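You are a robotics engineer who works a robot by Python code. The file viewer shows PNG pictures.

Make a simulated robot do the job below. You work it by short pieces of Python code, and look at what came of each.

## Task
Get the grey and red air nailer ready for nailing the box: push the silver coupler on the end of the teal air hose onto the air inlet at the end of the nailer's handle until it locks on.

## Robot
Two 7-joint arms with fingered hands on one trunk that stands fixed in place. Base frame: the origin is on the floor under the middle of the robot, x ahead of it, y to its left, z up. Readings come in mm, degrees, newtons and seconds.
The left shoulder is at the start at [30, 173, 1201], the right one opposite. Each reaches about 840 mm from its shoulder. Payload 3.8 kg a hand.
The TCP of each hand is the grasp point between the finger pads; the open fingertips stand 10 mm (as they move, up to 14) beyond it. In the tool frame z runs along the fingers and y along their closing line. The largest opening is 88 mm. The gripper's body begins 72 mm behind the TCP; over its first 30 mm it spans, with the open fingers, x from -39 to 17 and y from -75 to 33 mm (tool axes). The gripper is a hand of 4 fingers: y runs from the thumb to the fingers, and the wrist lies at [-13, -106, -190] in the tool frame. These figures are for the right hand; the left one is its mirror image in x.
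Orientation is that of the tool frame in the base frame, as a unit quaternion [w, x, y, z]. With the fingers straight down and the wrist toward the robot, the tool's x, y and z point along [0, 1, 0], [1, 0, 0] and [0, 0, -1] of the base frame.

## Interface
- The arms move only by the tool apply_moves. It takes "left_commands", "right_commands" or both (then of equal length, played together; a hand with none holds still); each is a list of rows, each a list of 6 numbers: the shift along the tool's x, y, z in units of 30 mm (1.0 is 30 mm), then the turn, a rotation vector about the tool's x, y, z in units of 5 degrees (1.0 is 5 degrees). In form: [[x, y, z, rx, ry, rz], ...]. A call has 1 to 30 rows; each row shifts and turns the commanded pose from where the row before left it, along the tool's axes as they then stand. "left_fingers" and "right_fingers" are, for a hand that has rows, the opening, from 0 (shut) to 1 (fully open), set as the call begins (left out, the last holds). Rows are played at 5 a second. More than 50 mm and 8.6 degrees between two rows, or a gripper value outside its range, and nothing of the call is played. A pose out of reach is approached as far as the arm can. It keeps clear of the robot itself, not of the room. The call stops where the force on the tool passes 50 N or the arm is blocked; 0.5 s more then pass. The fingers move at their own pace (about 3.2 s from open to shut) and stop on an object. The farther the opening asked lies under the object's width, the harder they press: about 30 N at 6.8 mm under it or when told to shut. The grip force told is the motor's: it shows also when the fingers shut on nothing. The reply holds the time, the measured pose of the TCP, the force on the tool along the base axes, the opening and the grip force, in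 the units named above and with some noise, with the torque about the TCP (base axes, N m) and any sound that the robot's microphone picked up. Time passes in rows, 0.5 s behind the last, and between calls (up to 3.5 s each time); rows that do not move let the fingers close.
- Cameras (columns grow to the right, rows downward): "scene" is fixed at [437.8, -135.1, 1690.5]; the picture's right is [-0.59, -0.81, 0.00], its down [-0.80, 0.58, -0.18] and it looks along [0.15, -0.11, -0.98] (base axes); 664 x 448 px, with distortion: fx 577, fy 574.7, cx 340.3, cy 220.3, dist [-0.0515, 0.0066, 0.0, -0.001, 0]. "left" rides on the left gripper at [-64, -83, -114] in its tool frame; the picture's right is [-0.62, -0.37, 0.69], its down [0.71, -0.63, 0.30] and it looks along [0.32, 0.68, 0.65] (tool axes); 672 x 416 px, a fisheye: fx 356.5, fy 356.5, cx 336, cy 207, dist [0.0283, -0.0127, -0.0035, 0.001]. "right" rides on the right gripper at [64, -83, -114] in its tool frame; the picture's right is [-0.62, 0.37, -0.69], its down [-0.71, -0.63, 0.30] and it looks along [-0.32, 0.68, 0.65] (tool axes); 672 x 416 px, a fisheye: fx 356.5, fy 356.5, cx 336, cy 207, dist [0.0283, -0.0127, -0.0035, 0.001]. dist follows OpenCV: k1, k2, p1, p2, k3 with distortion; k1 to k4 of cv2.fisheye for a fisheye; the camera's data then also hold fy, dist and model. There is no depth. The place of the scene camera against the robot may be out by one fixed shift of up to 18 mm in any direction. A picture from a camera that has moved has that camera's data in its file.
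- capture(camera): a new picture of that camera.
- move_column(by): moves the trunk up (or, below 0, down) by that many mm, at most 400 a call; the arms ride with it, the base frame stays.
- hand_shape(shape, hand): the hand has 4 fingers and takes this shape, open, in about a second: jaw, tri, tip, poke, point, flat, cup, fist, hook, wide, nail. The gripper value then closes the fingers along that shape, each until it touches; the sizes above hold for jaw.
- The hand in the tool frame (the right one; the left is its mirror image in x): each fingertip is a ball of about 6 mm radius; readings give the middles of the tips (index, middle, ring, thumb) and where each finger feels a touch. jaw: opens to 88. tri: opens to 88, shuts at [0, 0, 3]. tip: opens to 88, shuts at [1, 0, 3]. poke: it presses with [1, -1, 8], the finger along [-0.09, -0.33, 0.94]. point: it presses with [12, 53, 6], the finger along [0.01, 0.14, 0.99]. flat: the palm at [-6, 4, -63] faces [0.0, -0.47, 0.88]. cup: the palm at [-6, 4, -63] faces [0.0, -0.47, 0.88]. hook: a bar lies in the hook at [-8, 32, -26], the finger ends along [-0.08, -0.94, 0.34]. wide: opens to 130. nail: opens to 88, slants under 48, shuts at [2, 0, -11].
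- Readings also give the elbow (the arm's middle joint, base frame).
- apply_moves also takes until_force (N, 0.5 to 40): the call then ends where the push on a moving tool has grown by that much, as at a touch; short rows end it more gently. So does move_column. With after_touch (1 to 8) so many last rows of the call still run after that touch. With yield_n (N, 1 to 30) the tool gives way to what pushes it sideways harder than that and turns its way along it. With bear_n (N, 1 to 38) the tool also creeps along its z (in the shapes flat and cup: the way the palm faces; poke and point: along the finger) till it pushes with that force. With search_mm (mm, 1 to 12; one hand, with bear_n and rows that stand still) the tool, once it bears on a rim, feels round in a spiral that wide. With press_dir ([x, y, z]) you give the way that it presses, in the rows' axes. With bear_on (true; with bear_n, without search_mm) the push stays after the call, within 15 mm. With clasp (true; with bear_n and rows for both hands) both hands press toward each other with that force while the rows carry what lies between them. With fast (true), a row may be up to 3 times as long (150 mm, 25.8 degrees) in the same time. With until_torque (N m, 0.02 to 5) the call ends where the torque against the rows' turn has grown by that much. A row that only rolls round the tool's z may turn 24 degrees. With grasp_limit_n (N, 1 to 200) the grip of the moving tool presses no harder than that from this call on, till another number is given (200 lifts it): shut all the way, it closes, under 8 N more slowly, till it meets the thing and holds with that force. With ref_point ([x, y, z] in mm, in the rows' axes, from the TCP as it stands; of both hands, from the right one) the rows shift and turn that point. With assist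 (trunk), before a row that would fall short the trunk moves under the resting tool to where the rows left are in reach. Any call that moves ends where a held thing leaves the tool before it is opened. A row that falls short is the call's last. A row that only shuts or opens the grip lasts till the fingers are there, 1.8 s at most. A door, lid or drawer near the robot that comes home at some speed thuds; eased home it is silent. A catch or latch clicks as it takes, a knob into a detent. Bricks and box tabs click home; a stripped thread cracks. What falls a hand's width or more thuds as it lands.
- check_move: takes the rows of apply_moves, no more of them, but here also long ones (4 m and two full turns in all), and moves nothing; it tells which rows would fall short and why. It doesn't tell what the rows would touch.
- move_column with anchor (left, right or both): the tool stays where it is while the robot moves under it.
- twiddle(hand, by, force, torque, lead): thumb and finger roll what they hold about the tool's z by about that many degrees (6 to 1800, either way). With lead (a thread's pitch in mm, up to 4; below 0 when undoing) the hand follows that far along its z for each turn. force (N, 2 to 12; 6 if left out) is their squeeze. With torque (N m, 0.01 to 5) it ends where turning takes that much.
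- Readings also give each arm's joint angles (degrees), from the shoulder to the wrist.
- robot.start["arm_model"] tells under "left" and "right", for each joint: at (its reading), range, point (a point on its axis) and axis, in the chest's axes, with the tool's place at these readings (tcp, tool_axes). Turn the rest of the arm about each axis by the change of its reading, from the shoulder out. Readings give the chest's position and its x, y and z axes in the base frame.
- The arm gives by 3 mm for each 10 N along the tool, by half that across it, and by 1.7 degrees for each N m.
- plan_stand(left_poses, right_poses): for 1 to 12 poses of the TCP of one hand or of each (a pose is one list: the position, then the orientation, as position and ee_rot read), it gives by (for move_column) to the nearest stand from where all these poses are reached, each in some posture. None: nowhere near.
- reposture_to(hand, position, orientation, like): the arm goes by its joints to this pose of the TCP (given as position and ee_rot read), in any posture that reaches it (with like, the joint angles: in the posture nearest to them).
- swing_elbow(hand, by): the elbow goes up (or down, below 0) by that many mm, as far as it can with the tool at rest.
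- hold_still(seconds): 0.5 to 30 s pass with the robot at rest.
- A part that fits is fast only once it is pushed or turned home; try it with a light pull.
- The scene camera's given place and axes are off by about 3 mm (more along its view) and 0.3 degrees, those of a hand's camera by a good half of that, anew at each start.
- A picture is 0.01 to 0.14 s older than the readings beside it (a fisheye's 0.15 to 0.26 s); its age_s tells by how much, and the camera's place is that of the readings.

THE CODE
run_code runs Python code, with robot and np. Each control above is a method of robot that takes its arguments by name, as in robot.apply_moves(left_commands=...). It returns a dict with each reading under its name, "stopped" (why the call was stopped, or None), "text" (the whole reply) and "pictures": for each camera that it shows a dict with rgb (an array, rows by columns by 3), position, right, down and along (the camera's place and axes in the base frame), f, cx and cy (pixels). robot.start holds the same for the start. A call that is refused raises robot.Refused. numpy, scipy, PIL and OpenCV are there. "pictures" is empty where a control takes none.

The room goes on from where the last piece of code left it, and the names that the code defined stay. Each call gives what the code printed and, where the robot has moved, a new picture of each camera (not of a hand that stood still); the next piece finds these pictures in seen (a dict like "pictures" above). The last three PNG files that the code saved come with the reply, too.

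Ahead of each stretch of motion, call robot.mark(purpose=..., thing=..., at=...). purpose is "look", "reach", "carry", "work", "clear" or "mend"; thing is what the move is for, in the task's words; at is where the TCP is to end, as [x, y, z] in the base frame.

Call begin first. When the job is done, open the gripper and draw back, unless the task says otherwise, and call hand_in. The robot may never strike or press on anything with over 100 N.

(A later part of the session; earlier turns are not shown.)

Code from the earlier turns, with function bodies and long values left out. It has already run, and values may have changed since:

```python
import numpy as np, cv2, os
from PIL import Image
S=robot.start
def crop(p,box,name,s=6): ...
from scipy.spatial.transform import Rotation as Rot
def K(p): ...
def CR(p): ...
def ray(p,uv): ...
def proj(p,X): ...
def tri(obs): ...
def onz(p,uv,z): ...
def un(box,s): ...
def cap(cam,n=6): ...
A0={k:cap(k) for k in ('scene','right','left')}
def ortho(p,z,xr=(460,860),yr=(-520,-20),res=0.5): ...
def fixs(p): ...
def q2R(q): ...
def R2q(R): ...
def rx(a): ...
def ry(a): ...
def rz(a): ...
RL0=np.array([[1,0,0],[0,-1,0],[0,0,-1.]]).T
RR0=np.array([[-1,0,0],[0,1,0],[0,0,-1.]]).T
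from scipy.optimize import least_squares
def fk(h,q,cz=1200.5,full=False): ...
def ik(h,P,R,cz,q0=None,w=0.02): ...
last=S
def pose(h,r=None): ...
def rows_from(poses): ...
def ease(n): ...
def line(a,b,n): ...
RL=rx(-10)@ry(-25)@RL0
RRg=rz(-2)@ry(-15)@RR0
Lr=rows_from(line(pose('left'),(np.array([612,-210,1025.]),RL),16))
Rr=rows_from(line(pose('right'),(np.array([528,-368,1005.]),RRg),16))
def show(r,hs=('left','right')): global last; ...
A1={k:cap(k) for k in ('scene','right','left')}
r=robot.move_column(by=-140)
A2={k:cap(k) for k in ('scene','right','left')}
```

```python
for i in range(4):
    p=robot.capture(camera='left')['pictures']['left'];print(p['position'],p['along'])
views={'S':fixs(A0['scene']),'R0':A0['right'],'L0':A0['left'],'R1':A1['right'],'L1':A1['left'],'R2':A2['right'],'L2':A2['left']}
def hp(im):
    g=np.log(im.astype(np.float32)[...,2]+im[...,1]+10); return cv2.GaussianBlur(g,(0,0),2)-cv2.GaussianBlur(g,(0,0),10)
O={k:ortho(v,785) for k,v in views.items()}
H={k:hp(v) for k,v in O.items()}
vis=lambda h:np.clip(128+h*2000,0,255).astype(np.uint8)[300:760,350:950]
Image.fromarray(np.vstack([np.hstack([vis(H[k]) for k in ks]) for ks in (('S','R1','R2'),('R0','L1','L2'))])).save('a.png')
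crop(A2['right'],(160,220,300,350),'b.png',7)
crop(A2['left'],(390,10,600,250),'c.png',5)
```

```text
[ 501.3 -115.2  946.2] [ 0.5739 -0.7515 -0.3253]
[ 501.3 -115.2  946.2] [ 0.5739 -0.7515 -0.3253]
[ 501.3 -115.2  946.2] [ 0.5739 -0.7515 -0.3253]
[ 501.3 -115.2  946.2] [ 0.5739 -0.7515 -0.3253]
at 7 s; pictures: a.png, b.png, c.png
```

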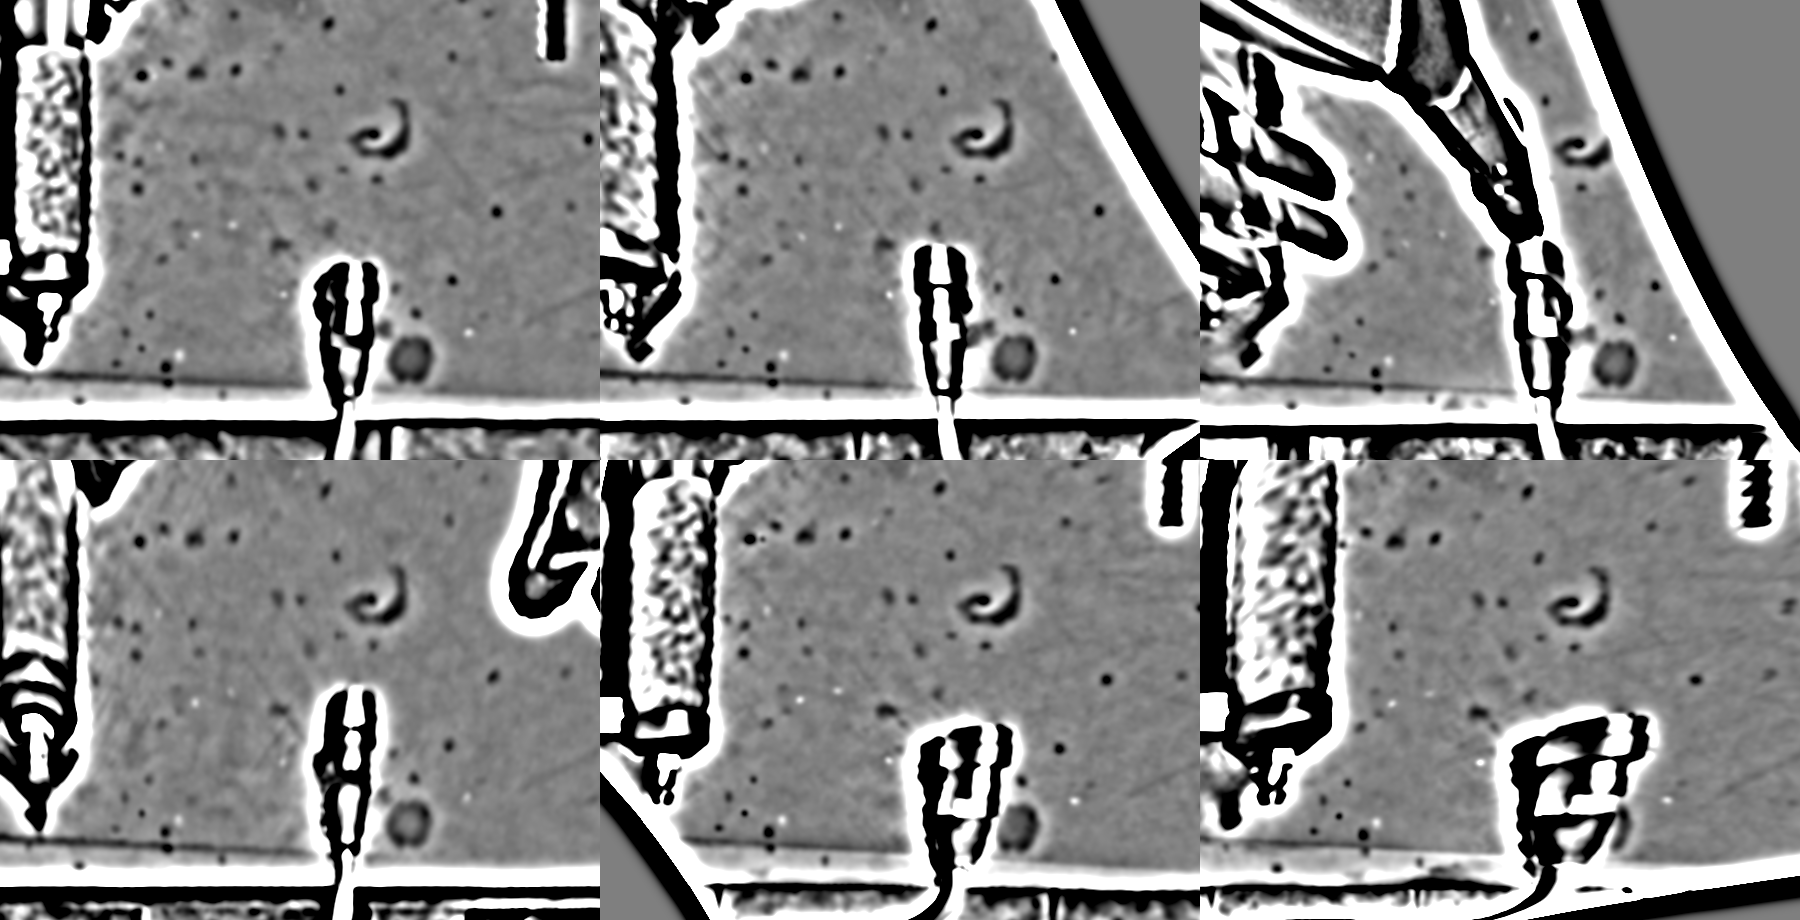

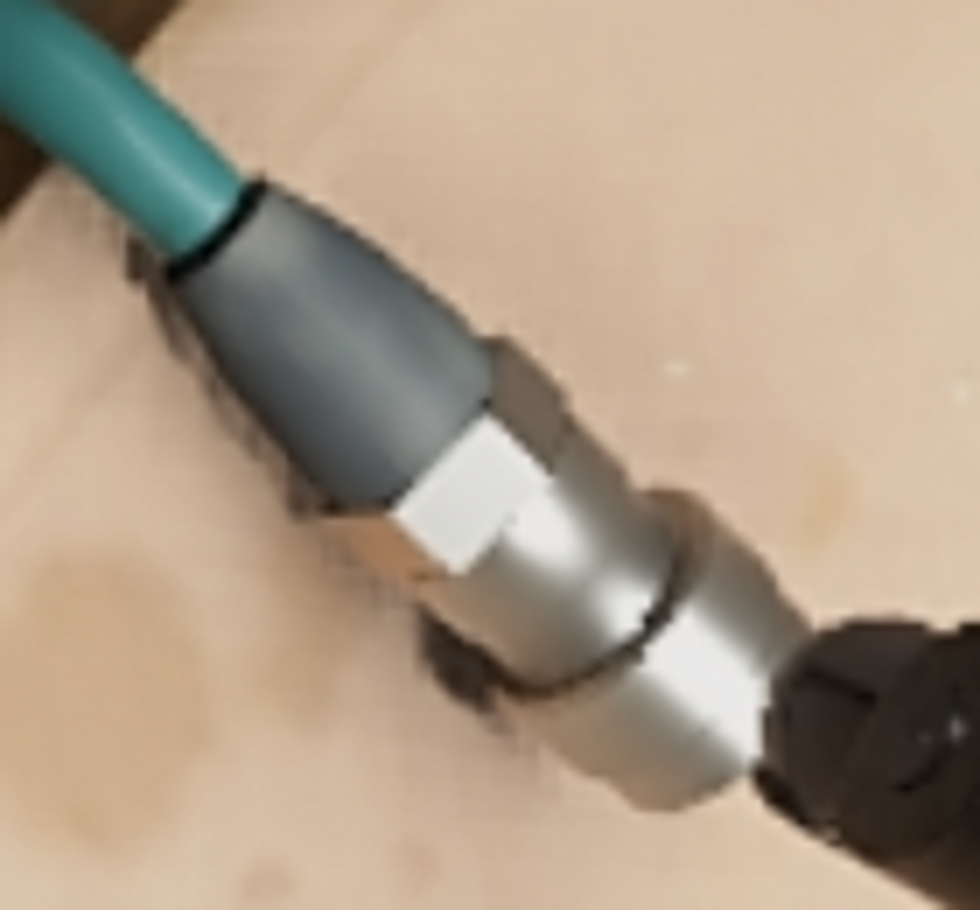

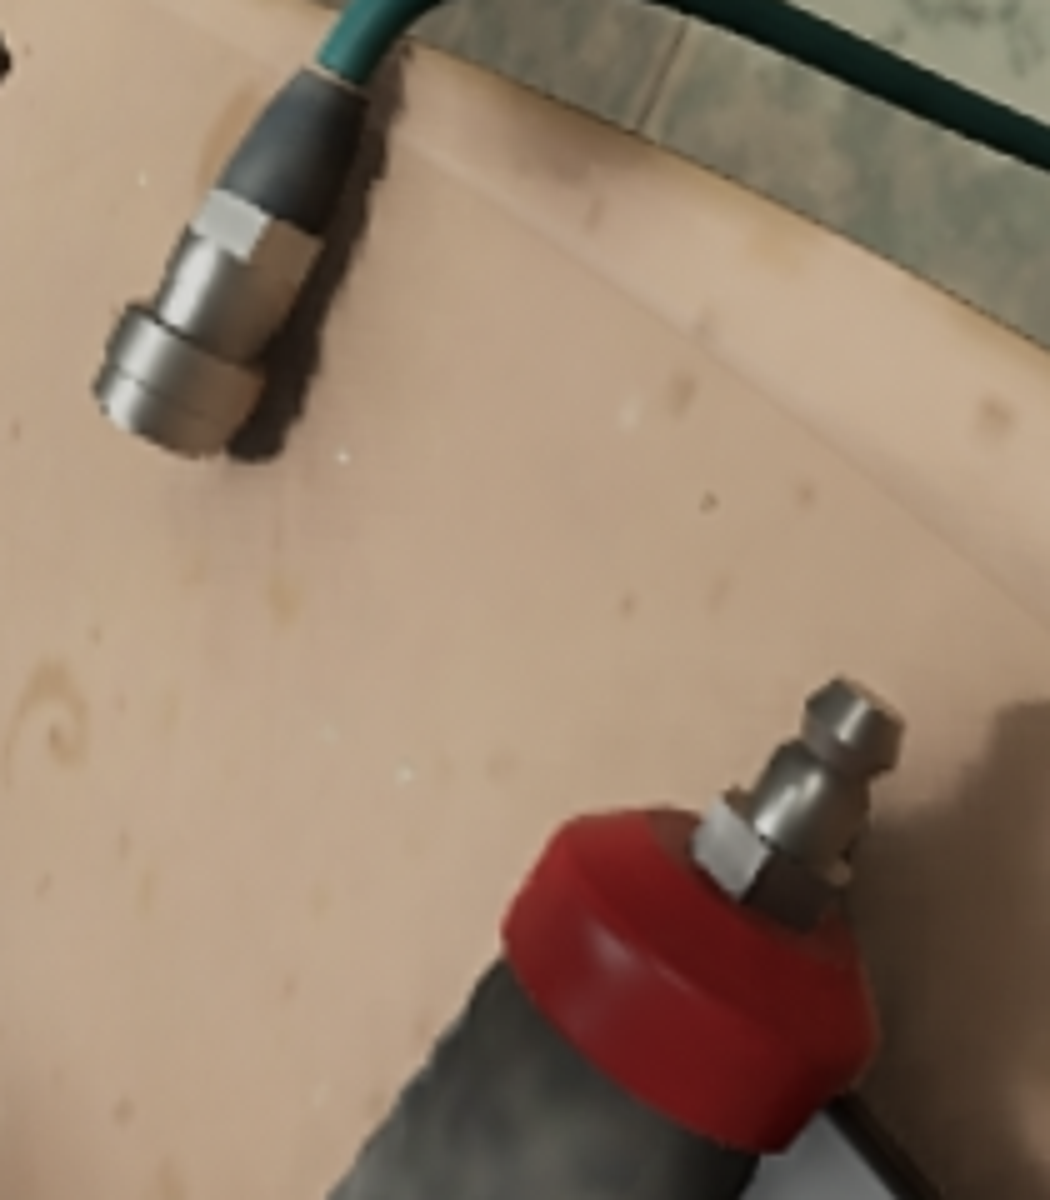

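```python
spots=[(141,76,-1),(197,73,-1),(236,70,-1),(328,23,-1),(340,90,-1),(370,134,-1),(376,179,-1),(496,211,-1),(452,280,-1),(137,188,-1),(165,366,-1),(141,348,-1),(149,314,-1),(162,259,-1),(304,134,-1),(416,313,-1),(194,159,-1),(196,234,1),(283,294,1),(468,332,1),(179,355,1),(232,224,1)]
spots=[(x+350,y+300,s) for x,y,s in spots]+[(68,185,-1),(151,101,-1),(312,58,1),(369,70,1)]
offs={'S':(0,0),'R1':(4,1),'R2':(7,6),'R0':(-2,6),'L1':(8,5),'L2':(-1,8),'L0':(3,-2)}
def findspot(h,x,y,s,w=7):
    sub=s*h[y-w:y+w+1,x-w:x+w+1]; j,i=np.unravel_index(sub.argmax(),sub.shape)
    if min(i,j)==0 or max(i,j)==2*w or sub.max()<0.012 or np.abs(h[y-12:y+13,x-12:x+13]).max()>0.16: return None
    dx=.5*(sub[j,i-1]-sub[j,i+1])/(sub[j,i-1]-2*sub[j,i]+sub[j,i+1]);dy=.5*(sub[j-1,i]-sub[j+1,i])/(sub[j-1,i]-2*sub[j,i]+sub[j+1,i])
    return np.array([860-.5*(y-w+j+dy),-20-.5*(x-w+i+dx),785])
obs=[]
for n,(x,y,s) in enumerate(spots):
    for k in views:
        X=findspot(H[k],x+offs[k][0],y+offs[k][1],s)
        if X is not None and O[k][y,x,0]>120: obs.append((n,k,proj(views[k],X)[0]))
print(len(obs),{k:sum(o[1]==k for o in obs) for k in views})
def adj(p,m,e=np.zeros(6)):
    q=dict(p);C=CR(p);q['position']=p['position']+C@m[:3]+e[:3]
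    C=cv2.Rodrigues(np.radians(e[3:]))[0]@C@cv2.Rodrigues(np.radians(m[3:]))[0]
    q['right'],q['down'],q['along']=C.T;return q
def BA(views,obs):
    ks=list(views);nv=len(ks)
    X0=np.array([[860-.5*y,-20-.5*x] for x,y,s in spots])
    def unpack(v): return dict(zip('SRL',v[:18].reshape(3,6))),dict(zip(ks,v[18:18+6*nv].reshape(nv,6))),v[18+6*nv],v[19+6*nv:].reshape(-1,2)
    def f(v):
        M,E,z,X=unpack(v);res=[]
        for k in ks:
            oo=[o for o in obs if o[1]==k]
            if oo: res.append(((proj(adj(views[k],M[k[0]],E[k]),[[*X[o[0]],z] for o in oo])-np.array([o[2] for o in oo]))/0.3).ravel())
        res=np.concatenate(res);res=np.sign(res)*np.sqrt(4*np.log1p(res**2/4))
        return np.r_[res,M['S']/[10,10,10,.3,.3,.3],M['R']/[1.5,1.5,2,.18,.18,.18],M['L']/[1.5,1.5,2,.18,.18,.18],np.concatenate([E[k]/[.6,.6,.6,.1,.1,.1] for k in ks])]
    s=least_squares(f,np.r_[np.zeros(18+6*nv),785,X0.ravel()]);return unpack(s.x),s
(M,E,zt,XS),s=BA(views,obs)
np.set_printoptions(suppress=True,precision=2,linewidth=150)
print(M,E,zt,np.median(np.abs(s.fun[:2*len(obs)]))*.3,np.sqrt(np.diag(np.linalg.inv(s.jac.T@s.jac)))[[6,7,8,12,13,14,60]])
V={k:adj(views[k],M[k[0]],E[k]) for k in views}
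# views rectified about an x-directed axis
def side(p,C,ax=(1,0,0),L=(-50,50),W=25,res=0.1):
    C=np.array(C,float);ax=np.array(ax,float);ax/=np.linalg.norm(ax)
    n=np.cross(ax,C-p['position']);n/=np.linalg.norm(n)
    if n[2]<0:n=-n
    u=np.arange(L[0],L[1],res);v=np.arange(W,-W,-res);U,Vv=np.meshgrid(u,v)
    uv=proj(p,C+U.reshape(-1,1)*ax+Vv.reshape(-1,1)*n).reshape(U.shape+(2,)).astype(np.float32)
    im=cv2.remap(p['rgb'],uv[...,0],uv[...,1],cv2.INTER_CUBIC)
    for t in range(int(np.ceil(L[0]/5))*5,int(L[1]),5):
        for w in range(-int(W//5)*5,int(W)+1,5):
            cv2.circle(im,(int(round((t-L[0])/res)),int(round((W-w)/res))),2 if (t==0 or w==0) else 1,(0,255,0) if (t==0 or w==0) else (0,0,255),-1)
    return im,n
def sheet(ks,C,name,cols=2,**kw):
    ims=[]
    for k in ks:
        im,n=side(V[k],C,**kw);cv2.putText(im,f'{k} n={n.round(2)}',(5,20),0,.6,(255,255,0),2);ims.append(im)
    while len(ims)%cols: ims.append(ims[0]*0)
    Image.fromarray(np.vstack([np.hstack(ims[i:i+cols]) for i in range(0,len(ims),cols)])).save(name)
sheet(['S','R0','R1','R2','L1','L2'],(540,-369,797),'a.png',L=(-40,45),W=20)
sheet(['S','R0','R1','R2','L1','L2'],(550,-219,805),'b.png',L=(-30,50),W=25)
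```

```text
135 {'S': 25, 'R0': 23, 'L0': 10, 'R1': 22, 'L1': 22, 'R2': 15, 'L2': 18}
Traceback (most recent call last):
  File "code10", line 34, in <module>
    print(M,E,zt,np.median(np.abs(s.fun[:2*len(obs)]))*.3,np.sqrt(np.diag(np.linalg.inv(s.jac.T@s.jac)))[[6,7,8,12,13,14,60]])
                                                                          ~~~~~~~~~~~~~^^^^^^^^^^^^^^^
numpy.linalg.LinAlgError: Singular matrix
at 7 s; pictures: none, as the robot has not moved
```

```python
print(M,E,zt,np.median(np.abs(s.fun[:2*len(obs)]))*.3,np.sqrt(np.diag(np.linalg.pinv(s.jac.T@s.jac)))[[6,7,8,12,13,14,60]])
V={k:adj(views[k],M[k[0]],E[k]) for k in views}
def side(p,C,ax=(1,0,0),L=(-50,50),W=25,res=0.1):
    C=np.array(C,float);ax=np.array(ax,float);ax/=np.linalg.norm(ax)
    n=np.cross(ax,C-p['position']);n/=np.linalg.norm(n)
    if n[2]<0:n=-n
    u=np.arange(L[0],L[1],res);v=np.arange(W,-W,-res);U,Vv=np.meshgrid(u,v)
    uv=proj(p,C+U.reshape(-1,1)*ax+Vv.reshape(-1,1)*n).reshape(U.shape+(2,)).astype(np.float32)
    im=cv2.remap(p['rgb'],uv[...,0],uv[...,1],cv2.INTER_CUBIC)
    for t in range(int(np.ceil(L[0]/5))*5,int(L[1]),5):
        for w in range(-int(W//5)*5,int(W)+1,5):
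            cv2.circle(im,(int(round((t-L[0])/res)),int(round((W-w)/res))),2 if (t==0 or w==0) else 1,(0,255,0) if (t==0 or w==0) else (0,0,255),-1)
    return im,n
def sheet(ks,C,name,cols=2,**kw):
    ims=[]
    for k in ks:
        im,n=side(V[k],C,**kw);cv2.putText(im,f'{k} n={n.round(2)}',(5,20),0,.6,(255,255,0),2);ims.append(im)
    while len(ims)%cols: ims.append(ims[0]*0)
    Image.fromarray(np.vstack([np.hstack(ims[i:i+cols]) for i in range(0,len(ims),cols)])).save(name)
sheet(['S','R0','R1','R2','L1','L2'],(540,-369,797),'a.png',L=(-40,45),W=20)
sheet(['S','R0','R1','R2','L1','L2'],(550,-219,805),'b.png',L=(-30,50),W=25)
```

```text
code11:2: RuntimeWarning: invalid value encountered in sqrt
  print(M,E,zt,np.median(np.abs(s.fun[:2*len(obs)]))*.3,np.sqrt(np.diag(np.linalg.pinv(s.jac.T@s.jac)))[[6,7,8,12,13,14,60]])
{'S': array([ 2.25,  1.19, -5.39,  0.05, -0.09, -0.02]), 'R': array([-0.18, -0.76, -2.4 , -0.19,  0.14,  0.08]), 'L': array([-0.11,  1.01,  1.78, -0.34,  0.21, -0.12])} {'S': array([-0.01, -0.  ,  0.02,  0.  , -0.01,  0.  ]), 'R0': array([-0.15, -0.25, -0.06, -0.12,  0.04, -0.07]), 'L0': array([ 0.33, -0.17, -0.18,  0.03, -0.07, -0.09]), 'R1': array([-0.75,  0.08, -0.24,  0.01,  0.09, -0.01]), 'L1': array([-0.38,  0.34, -0.04,  0.1 ,  0.17,  0.37]), 'R2': array([ 0.28,  0.  ,  0.34,  0.03, -0.01,  0.02]), 'L2': array([ 0.68,  0.01,  0.17, -0.01, -0.07, -0.16])} 781.6806086017496 0.10263566055759933 [0.99 0.79 1.14 1.07 0.74 0.84 1.24]
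at 7 s; pictures: a.png, b.png
```

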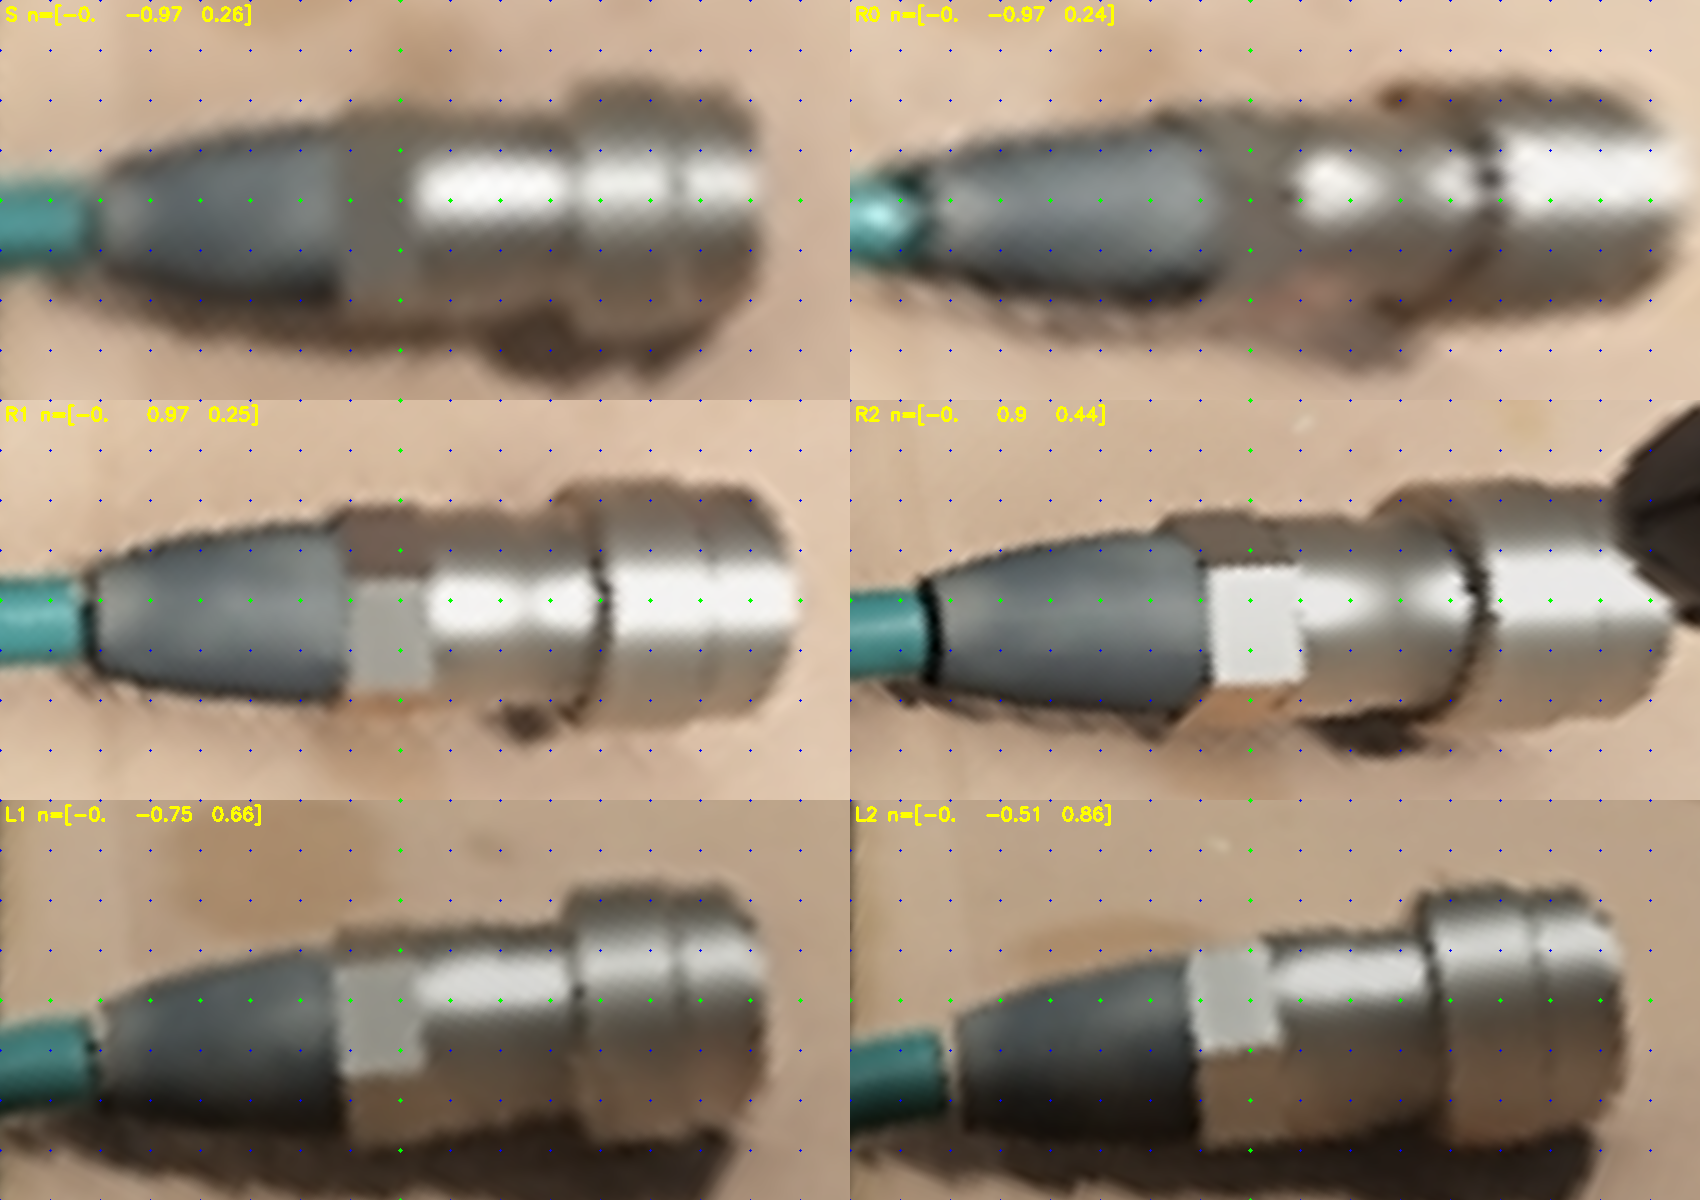

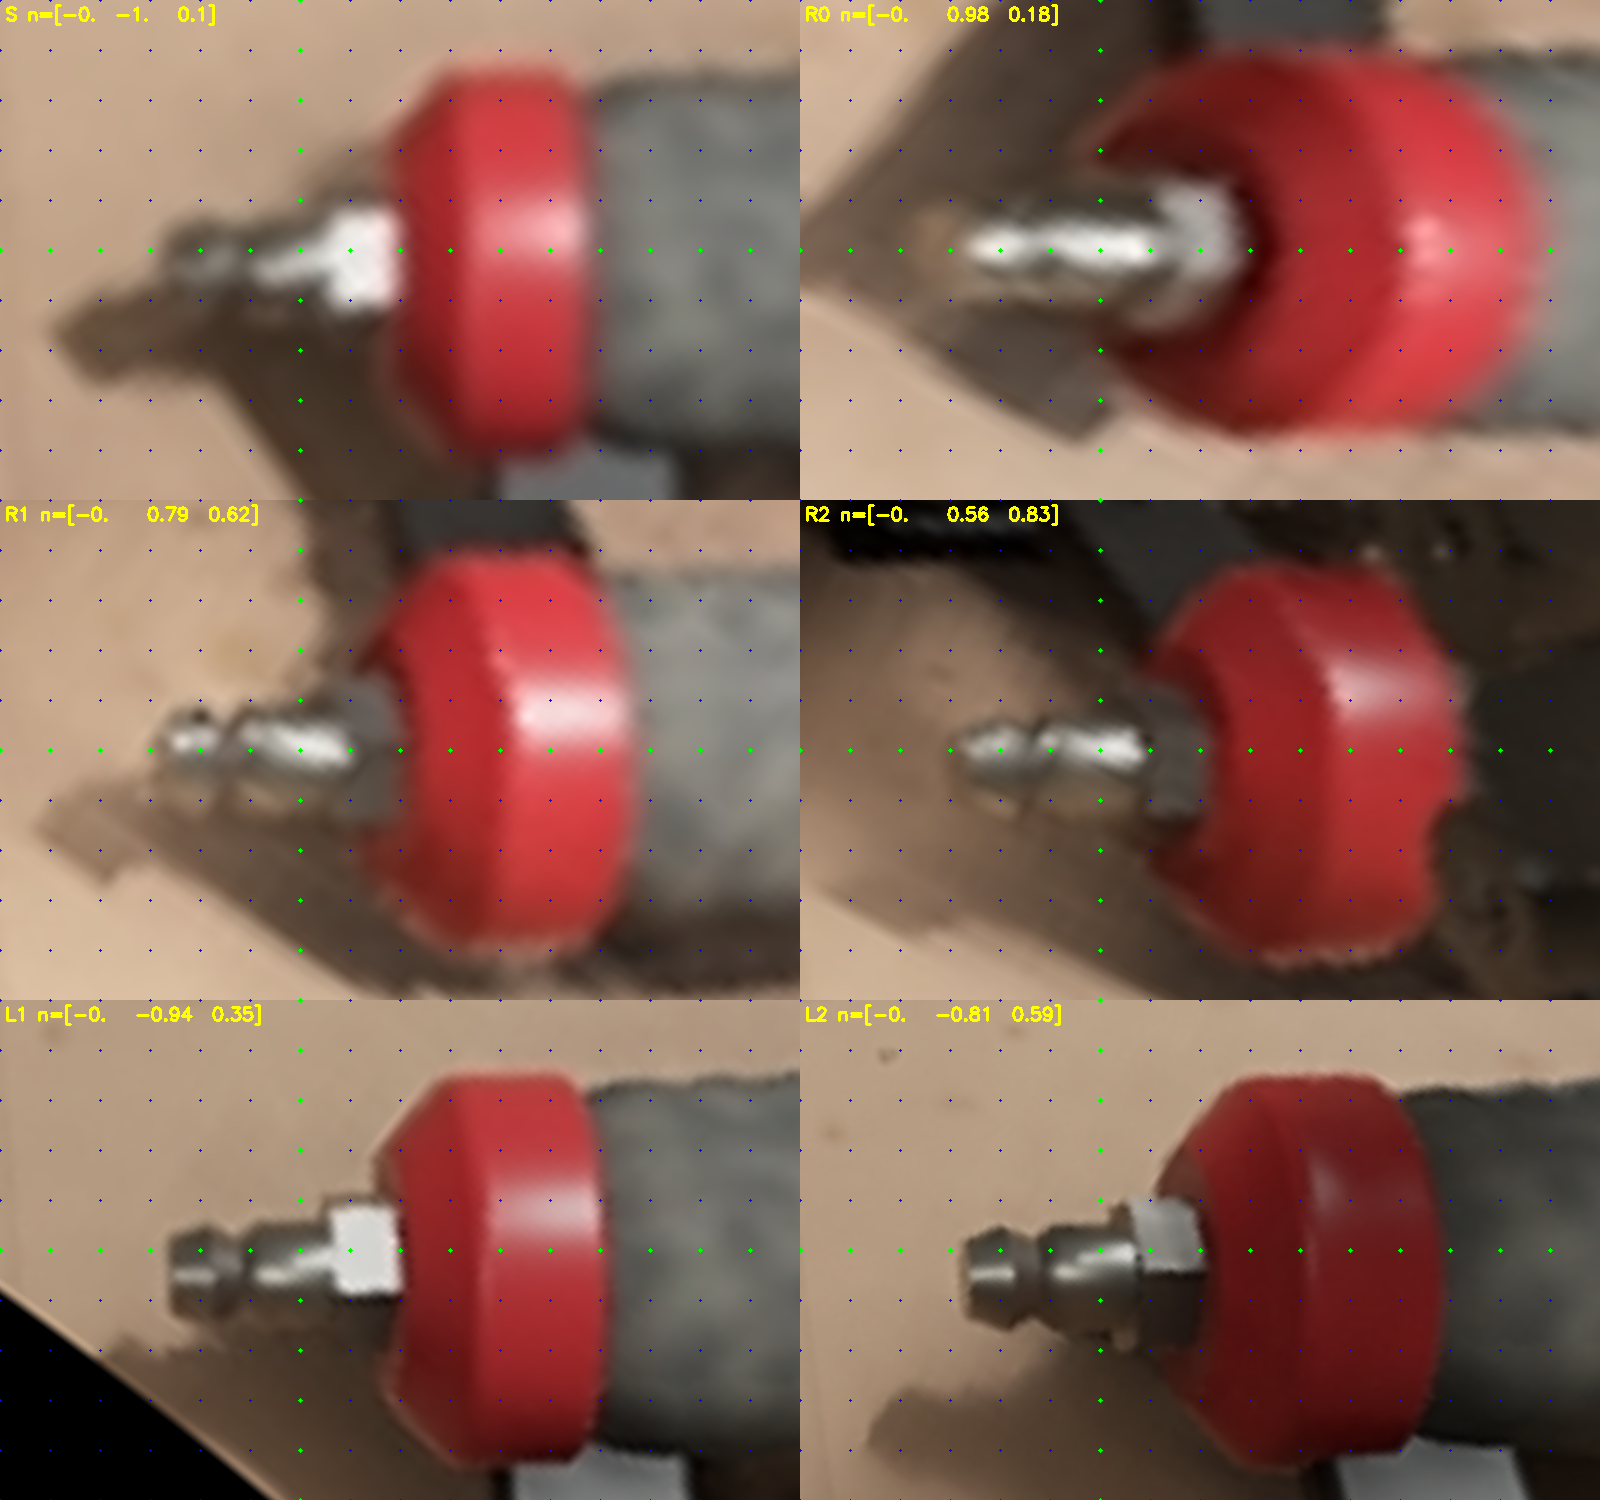

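```python
RRg=ry(-15)@RR0
tL=(np.array([630,-218,804.5]),RL); tR=(np.array([542,-369,795.]),RRg)
Lr=rows_from(line(pose('left'),tL,14));Rr=rows_from(line(pose('right'),tR,14))
ck=robot.check_move(left_commands=Lr,right_commands=Rr)['text'];print(ck)
if ck.startswith('every row'):
    robot.mark(purpose='reach',thing='silver coupler (right hand) and nailer handle (left hand)',at=[542,-369,795])
    r=robot.apply_moves(left_commands=Lr,right_commands=Rr,until_force=5); show(r); r3=r
    A3={k:cap(k) for k in ('scene','right','left')}
```

```text
every row is in reach
left fingertips at the last pose, as now bent (base frame): [[627.0, -256.0, 805.0], [639.0, -255.0, 811.0], [651.0, -253.0, 819.0], [632.0, -181.0, 794.0]]
right fingertips at the last pose, as now bent (base frame): [[534.0, -342.0, 791.0], [548.0, -342.0, 794.0], [549.0, -376.0, 845.0], [541.0, -399.0, 793.0]]
time: 10.9
left_position: [630.9, -218.8, 802.8]
left_ee_rot: [0.087, 0.972, 0.017, 0.216]
left_wrist_force: [-0.5, 0.1, -0.1]
left_torque: [-0.03, -0.02, -0.02]
left_gripper_width: 64.5
left_gripper_force: 0.0
left_shape: jaw
left_fingertips: [[-5.4, 38.0, 3.4], [9.0, 38.2, 2.8], [23.7, 38.6, 0.7], [1.0, -37.7, 3.6]]
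left_joint angles: [-5.6, 92.3, 43.2, 45.3, -34.9, 23.7, -75.4]
left_elbow: [345.6, 106.9, 1041.9]
right_position: [539.8, -369.5, 795.2]
right_ee_rot: [0.129, -0.002, 0.992, 0.0]
right_wrist_force: [0.1, -0.3, -0.7]
right_torque: [0.06, 0.02, -0.01]
right_gripper_width: 43.4
right_gripper_force: 0.1
right_shape: tri
right_fingertips: [[7.5, 27.7, 3.0], [-7.5, 27.2, 3.5], [-21.0, -6.7, -45.8], [0.5, -29.3, 2.1]]
right_joint angles: [26.2, 57.7, -14.1, 62.4, -143.1, -65.8, 31.7]
right_elbow: [286.9, -349.4, 1146.4]
left joints allow a turn about the tool's z of: [10.0, -130.0]
right joints allow a turn about the tool's z of: [70.0, -220.0]
trunk travel left (down, up): [-68.0, 522.0]
chest position: [0.9, -0.9, 1059.5]
chest axes: [[1.0, 0.0, -0.0003], [0.0, 1.0, 0.0001], [0.0003, -0.0001, 1.0]]
at 11 s; pictures: scene, right, left
```

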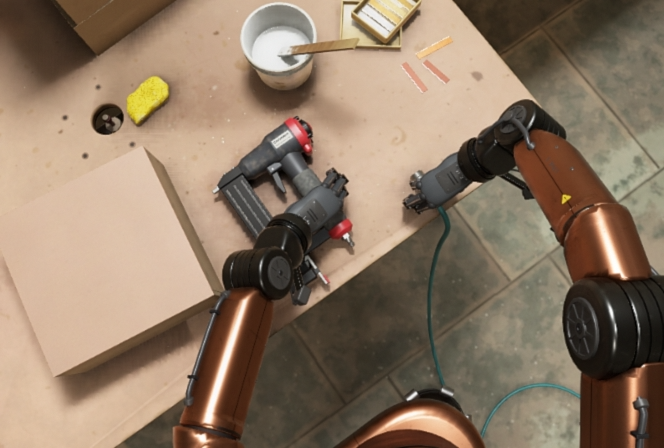

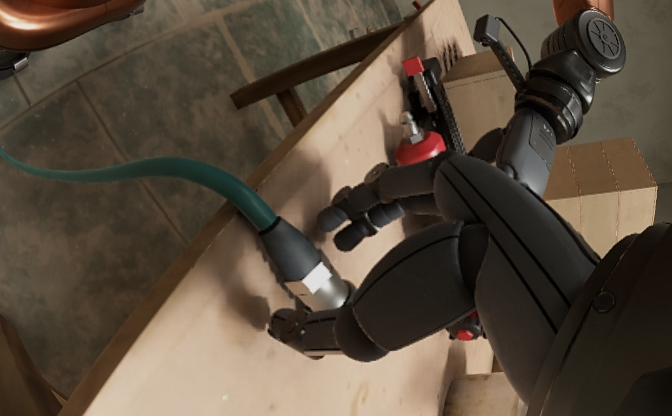

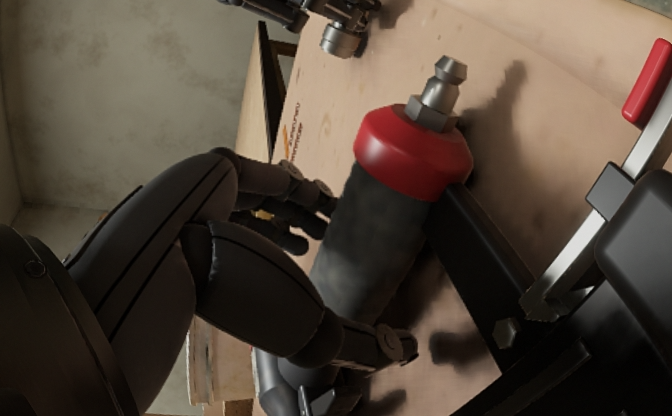

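```python
V['R3']=adj(A3['right'],M['R']);V['L3']=adj(A3['left'],M['L'])
sheet(['R3','L3'],(543,-369,792.7),'a.png',ax=(1,0,.112),L=(-40,45),W=30)
sheet(['R3','L3','L2','S'],(540,-217.5,802.2),'b.png',L=(-30,55),W=25)
sheet(['S','R0','R1','L1','L2','L3'],(620,-217.8,805),'c.png',L=(-90,90),W=30,res=0.2)
```

```text
at 11 s; pictures: a.png, b.png, c.png
```

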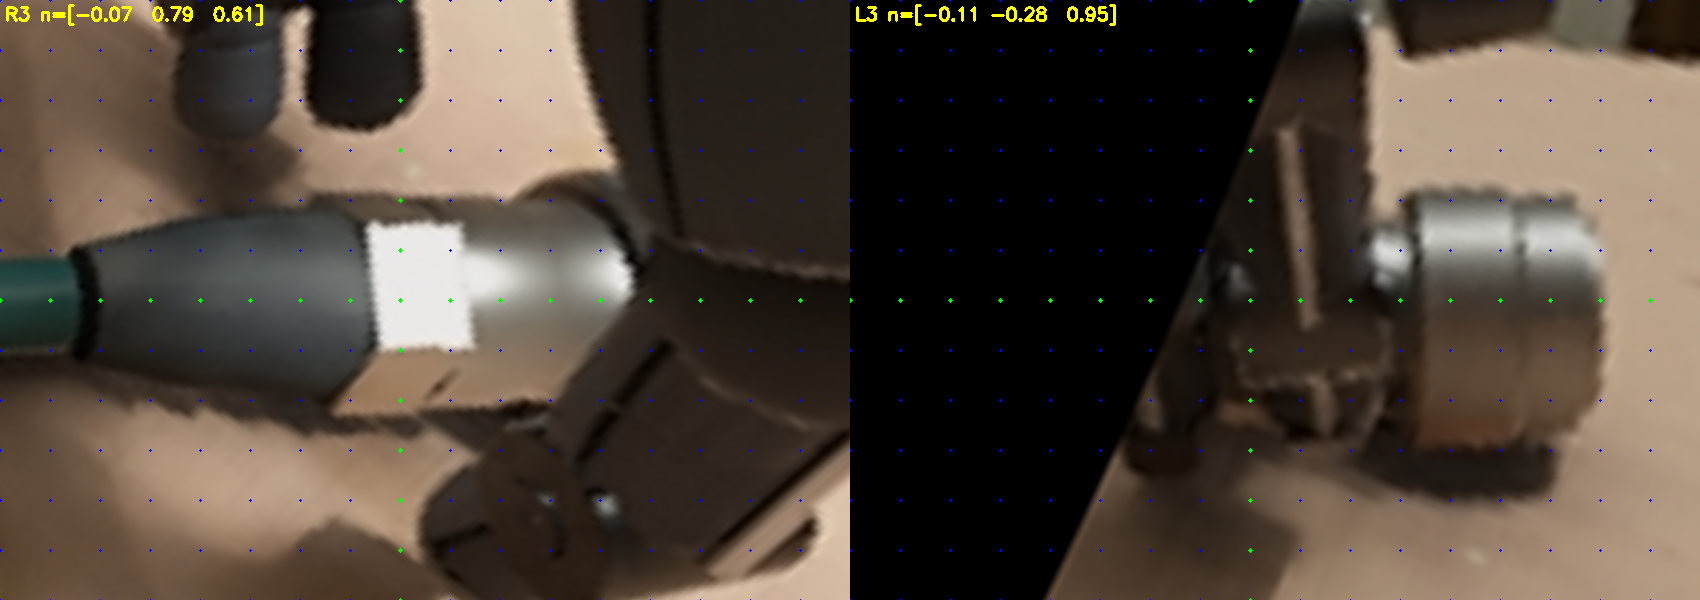

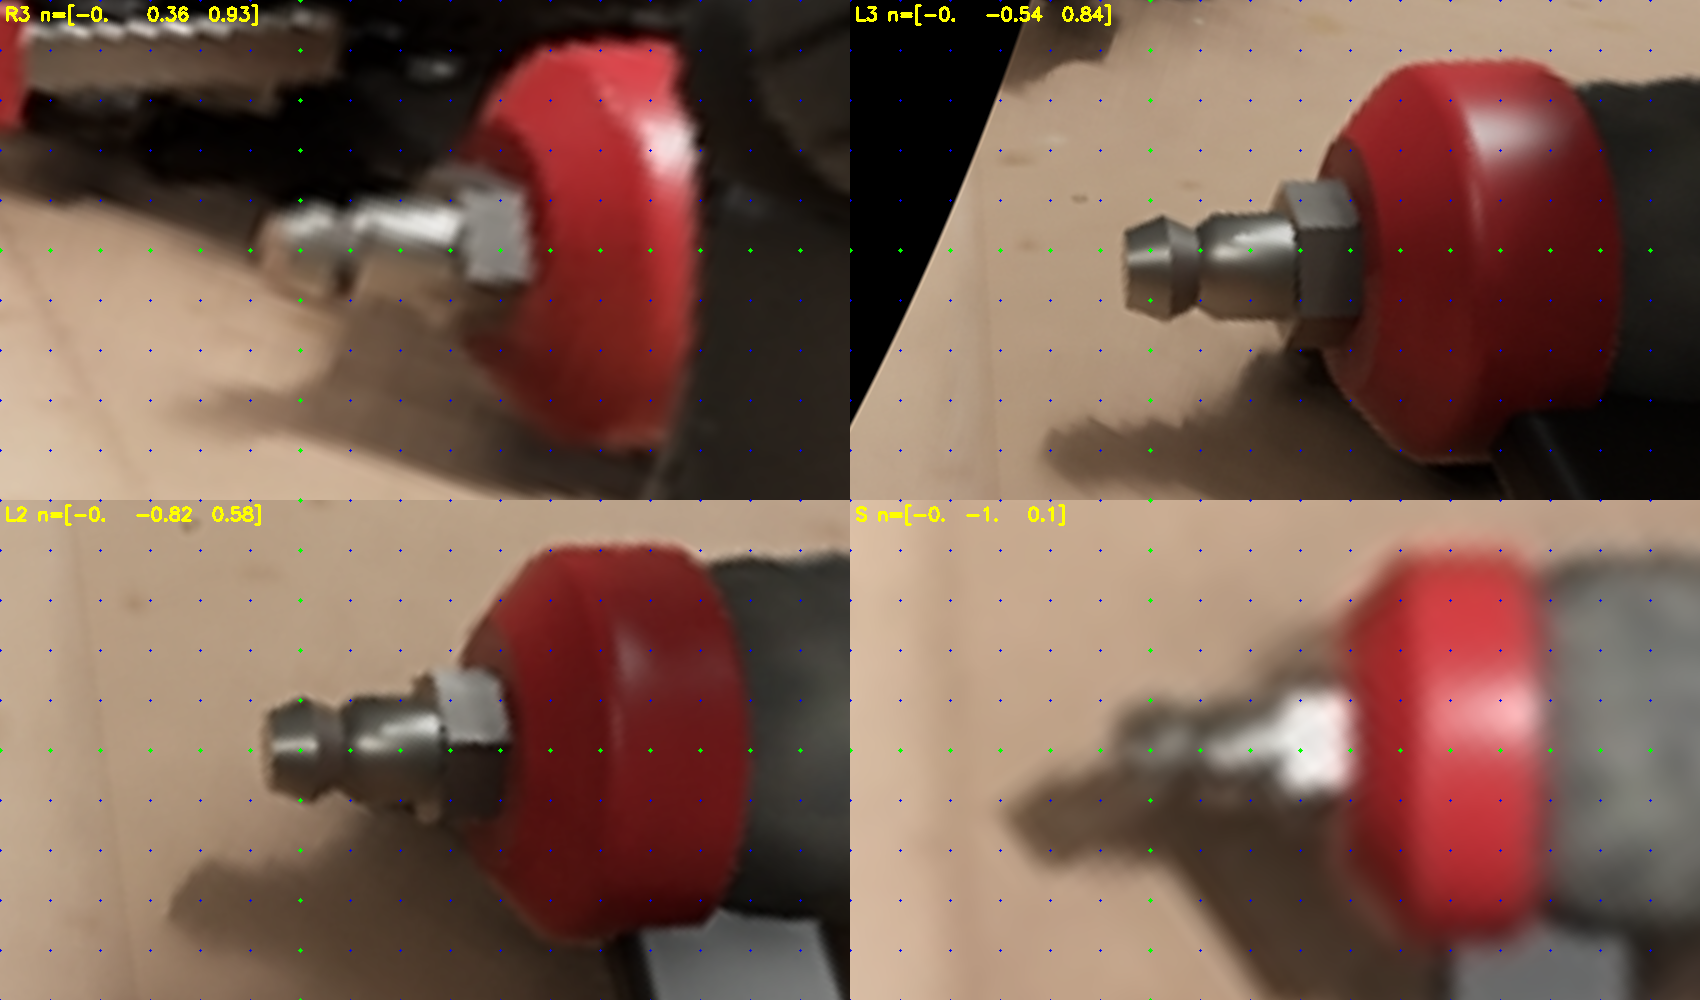

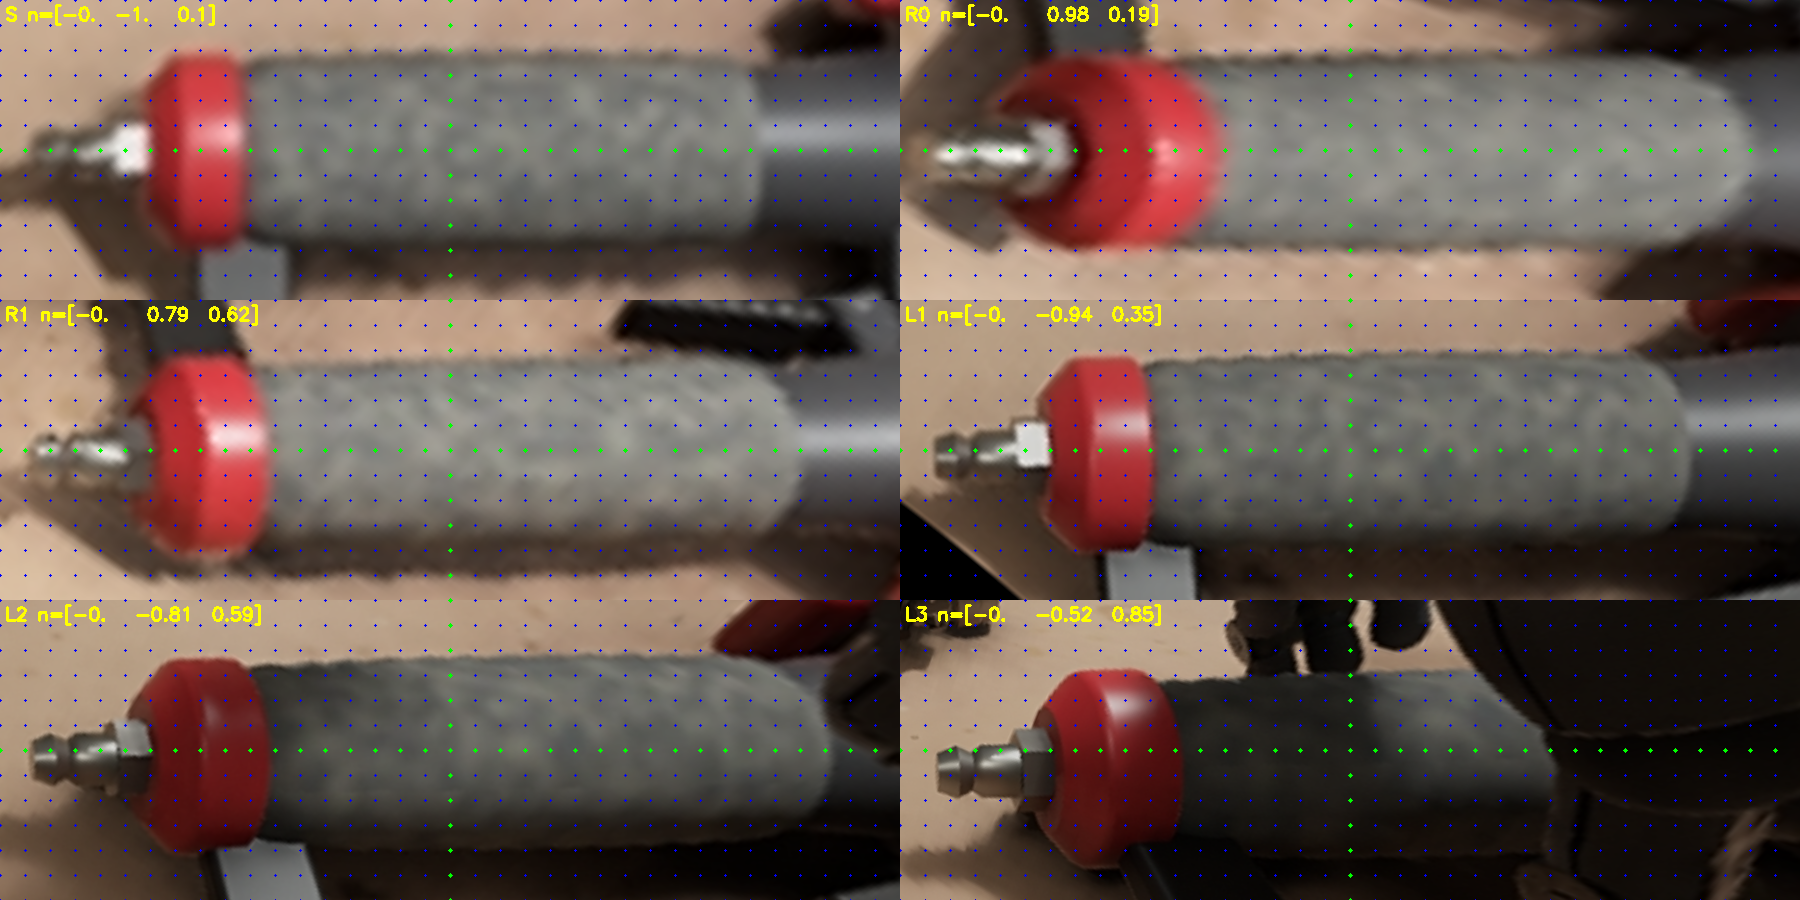

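```python
Z=[0.]*6
def shift(h,d,R=None):
    R=pose(h)[1] if R is None else R
    return [float(v) for v in R.T@np.array(d,float)/30]+[0.,0.,0.]
robot.mark(purpose='reach',thing='silver coupler (right hand) and nailer handle (left hand)',at=[543,-369,795])
r=robot.apply_moves(left_commands=[Z]*9,right_commands=[shift('right',[3.3,0,0])]+[Z]*8,left_fingers=0,right_fingers=0); show(r); r4=r
A4={k:cap(k) for k in ('scene','right','left')}
V['R4']=adj(A4['right'],M['R']);V['L4']=adj(A4['left'],M['L'])
sheet(['R4','L4'],(543,-369,792.7),'a.png',ax=(1,0,.112),L=(-40,45),W=30)
sheet(['R4','L4'],(540,-217.5,802.2),'b.png',L=(-30,55),W=25)
```

```text
time: 13.1
left_position: [631.1, -218.8, 802.4]
left_ee_rot: [0.087, 0.973, 0.016, 0.214]
left_wrist_force: [1.8, -1.4, -0.1]
left_mean force: [0.51, -1.16, 0.2]
left_torque: [-0.16, -0.11, -0.08]
left_gripper_width: 26.7
left_gripper_force: 30.4
left_shape: jaw
left_fingertips: [[-5.1, 21.2, 2.8], [8.8, 22.1, 3.2], [23.2, 20.5, 0.0], [-1.3, -22.9, 1.5]]
left_touch: [[-6.5, 18.8, 2.2], [7.8, 19.1, 3.0], [21.7, 16.1, 1.4], [-1.7, -20.1, 0.9]]
left_joint angles: [-5.6, 92.3, 43.1, 45.3, -34.9, 23.7, -75.3]
left_elbow: [345.6, 106.9, 1041.9]
right_position: [544.4, -369.8, 795.3]
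right_ee_rot: [0.129, -0.002, 0.992, 0.0]
right_wrist_force: [-1.4, -0.8, 0.5]
right_mean force: [-0.21, -0.02, 0.26]
right_torque: [0.0, 0.02, 0.03]
right_gripper_width: 12.0
right_gripper_force: 29.8
right_shape: tri
right_fingertips: [[6.8, 10.8, 2.7], [-8.7, 11.1, 2.1], [-21.5, -5.9, -50.6], [0.3, -14.8, 2.7]]
right_touch: [[6.5, 8.0, 2.8], [-9.0, 8.3, 2.7], -, [0.0, -12.1, 3.4]]
right_joint angles: [26.1, 58.3, -14.2, 61.2, -143.2, -66.3, 32.2]
right_elbow: [291.7, -348.8, 1143.3]
left joints allow a turn about the tool's z of: [10.0, -130.0]
right joints allow a turn about the tool's z of: [70.0, -220.0]
trunk travel left (down, up): [-68.0, 522.0]
chest position: [1.2, -1.2, 1059.5]
chest axes: [[1.0, -0.0001, -0.0006], [0.0001, 1.0, 0.0004], [0.0006, -0.0004, 1.0]]
at 13 s; pictures: scene, right, left, a.png, b.png
```

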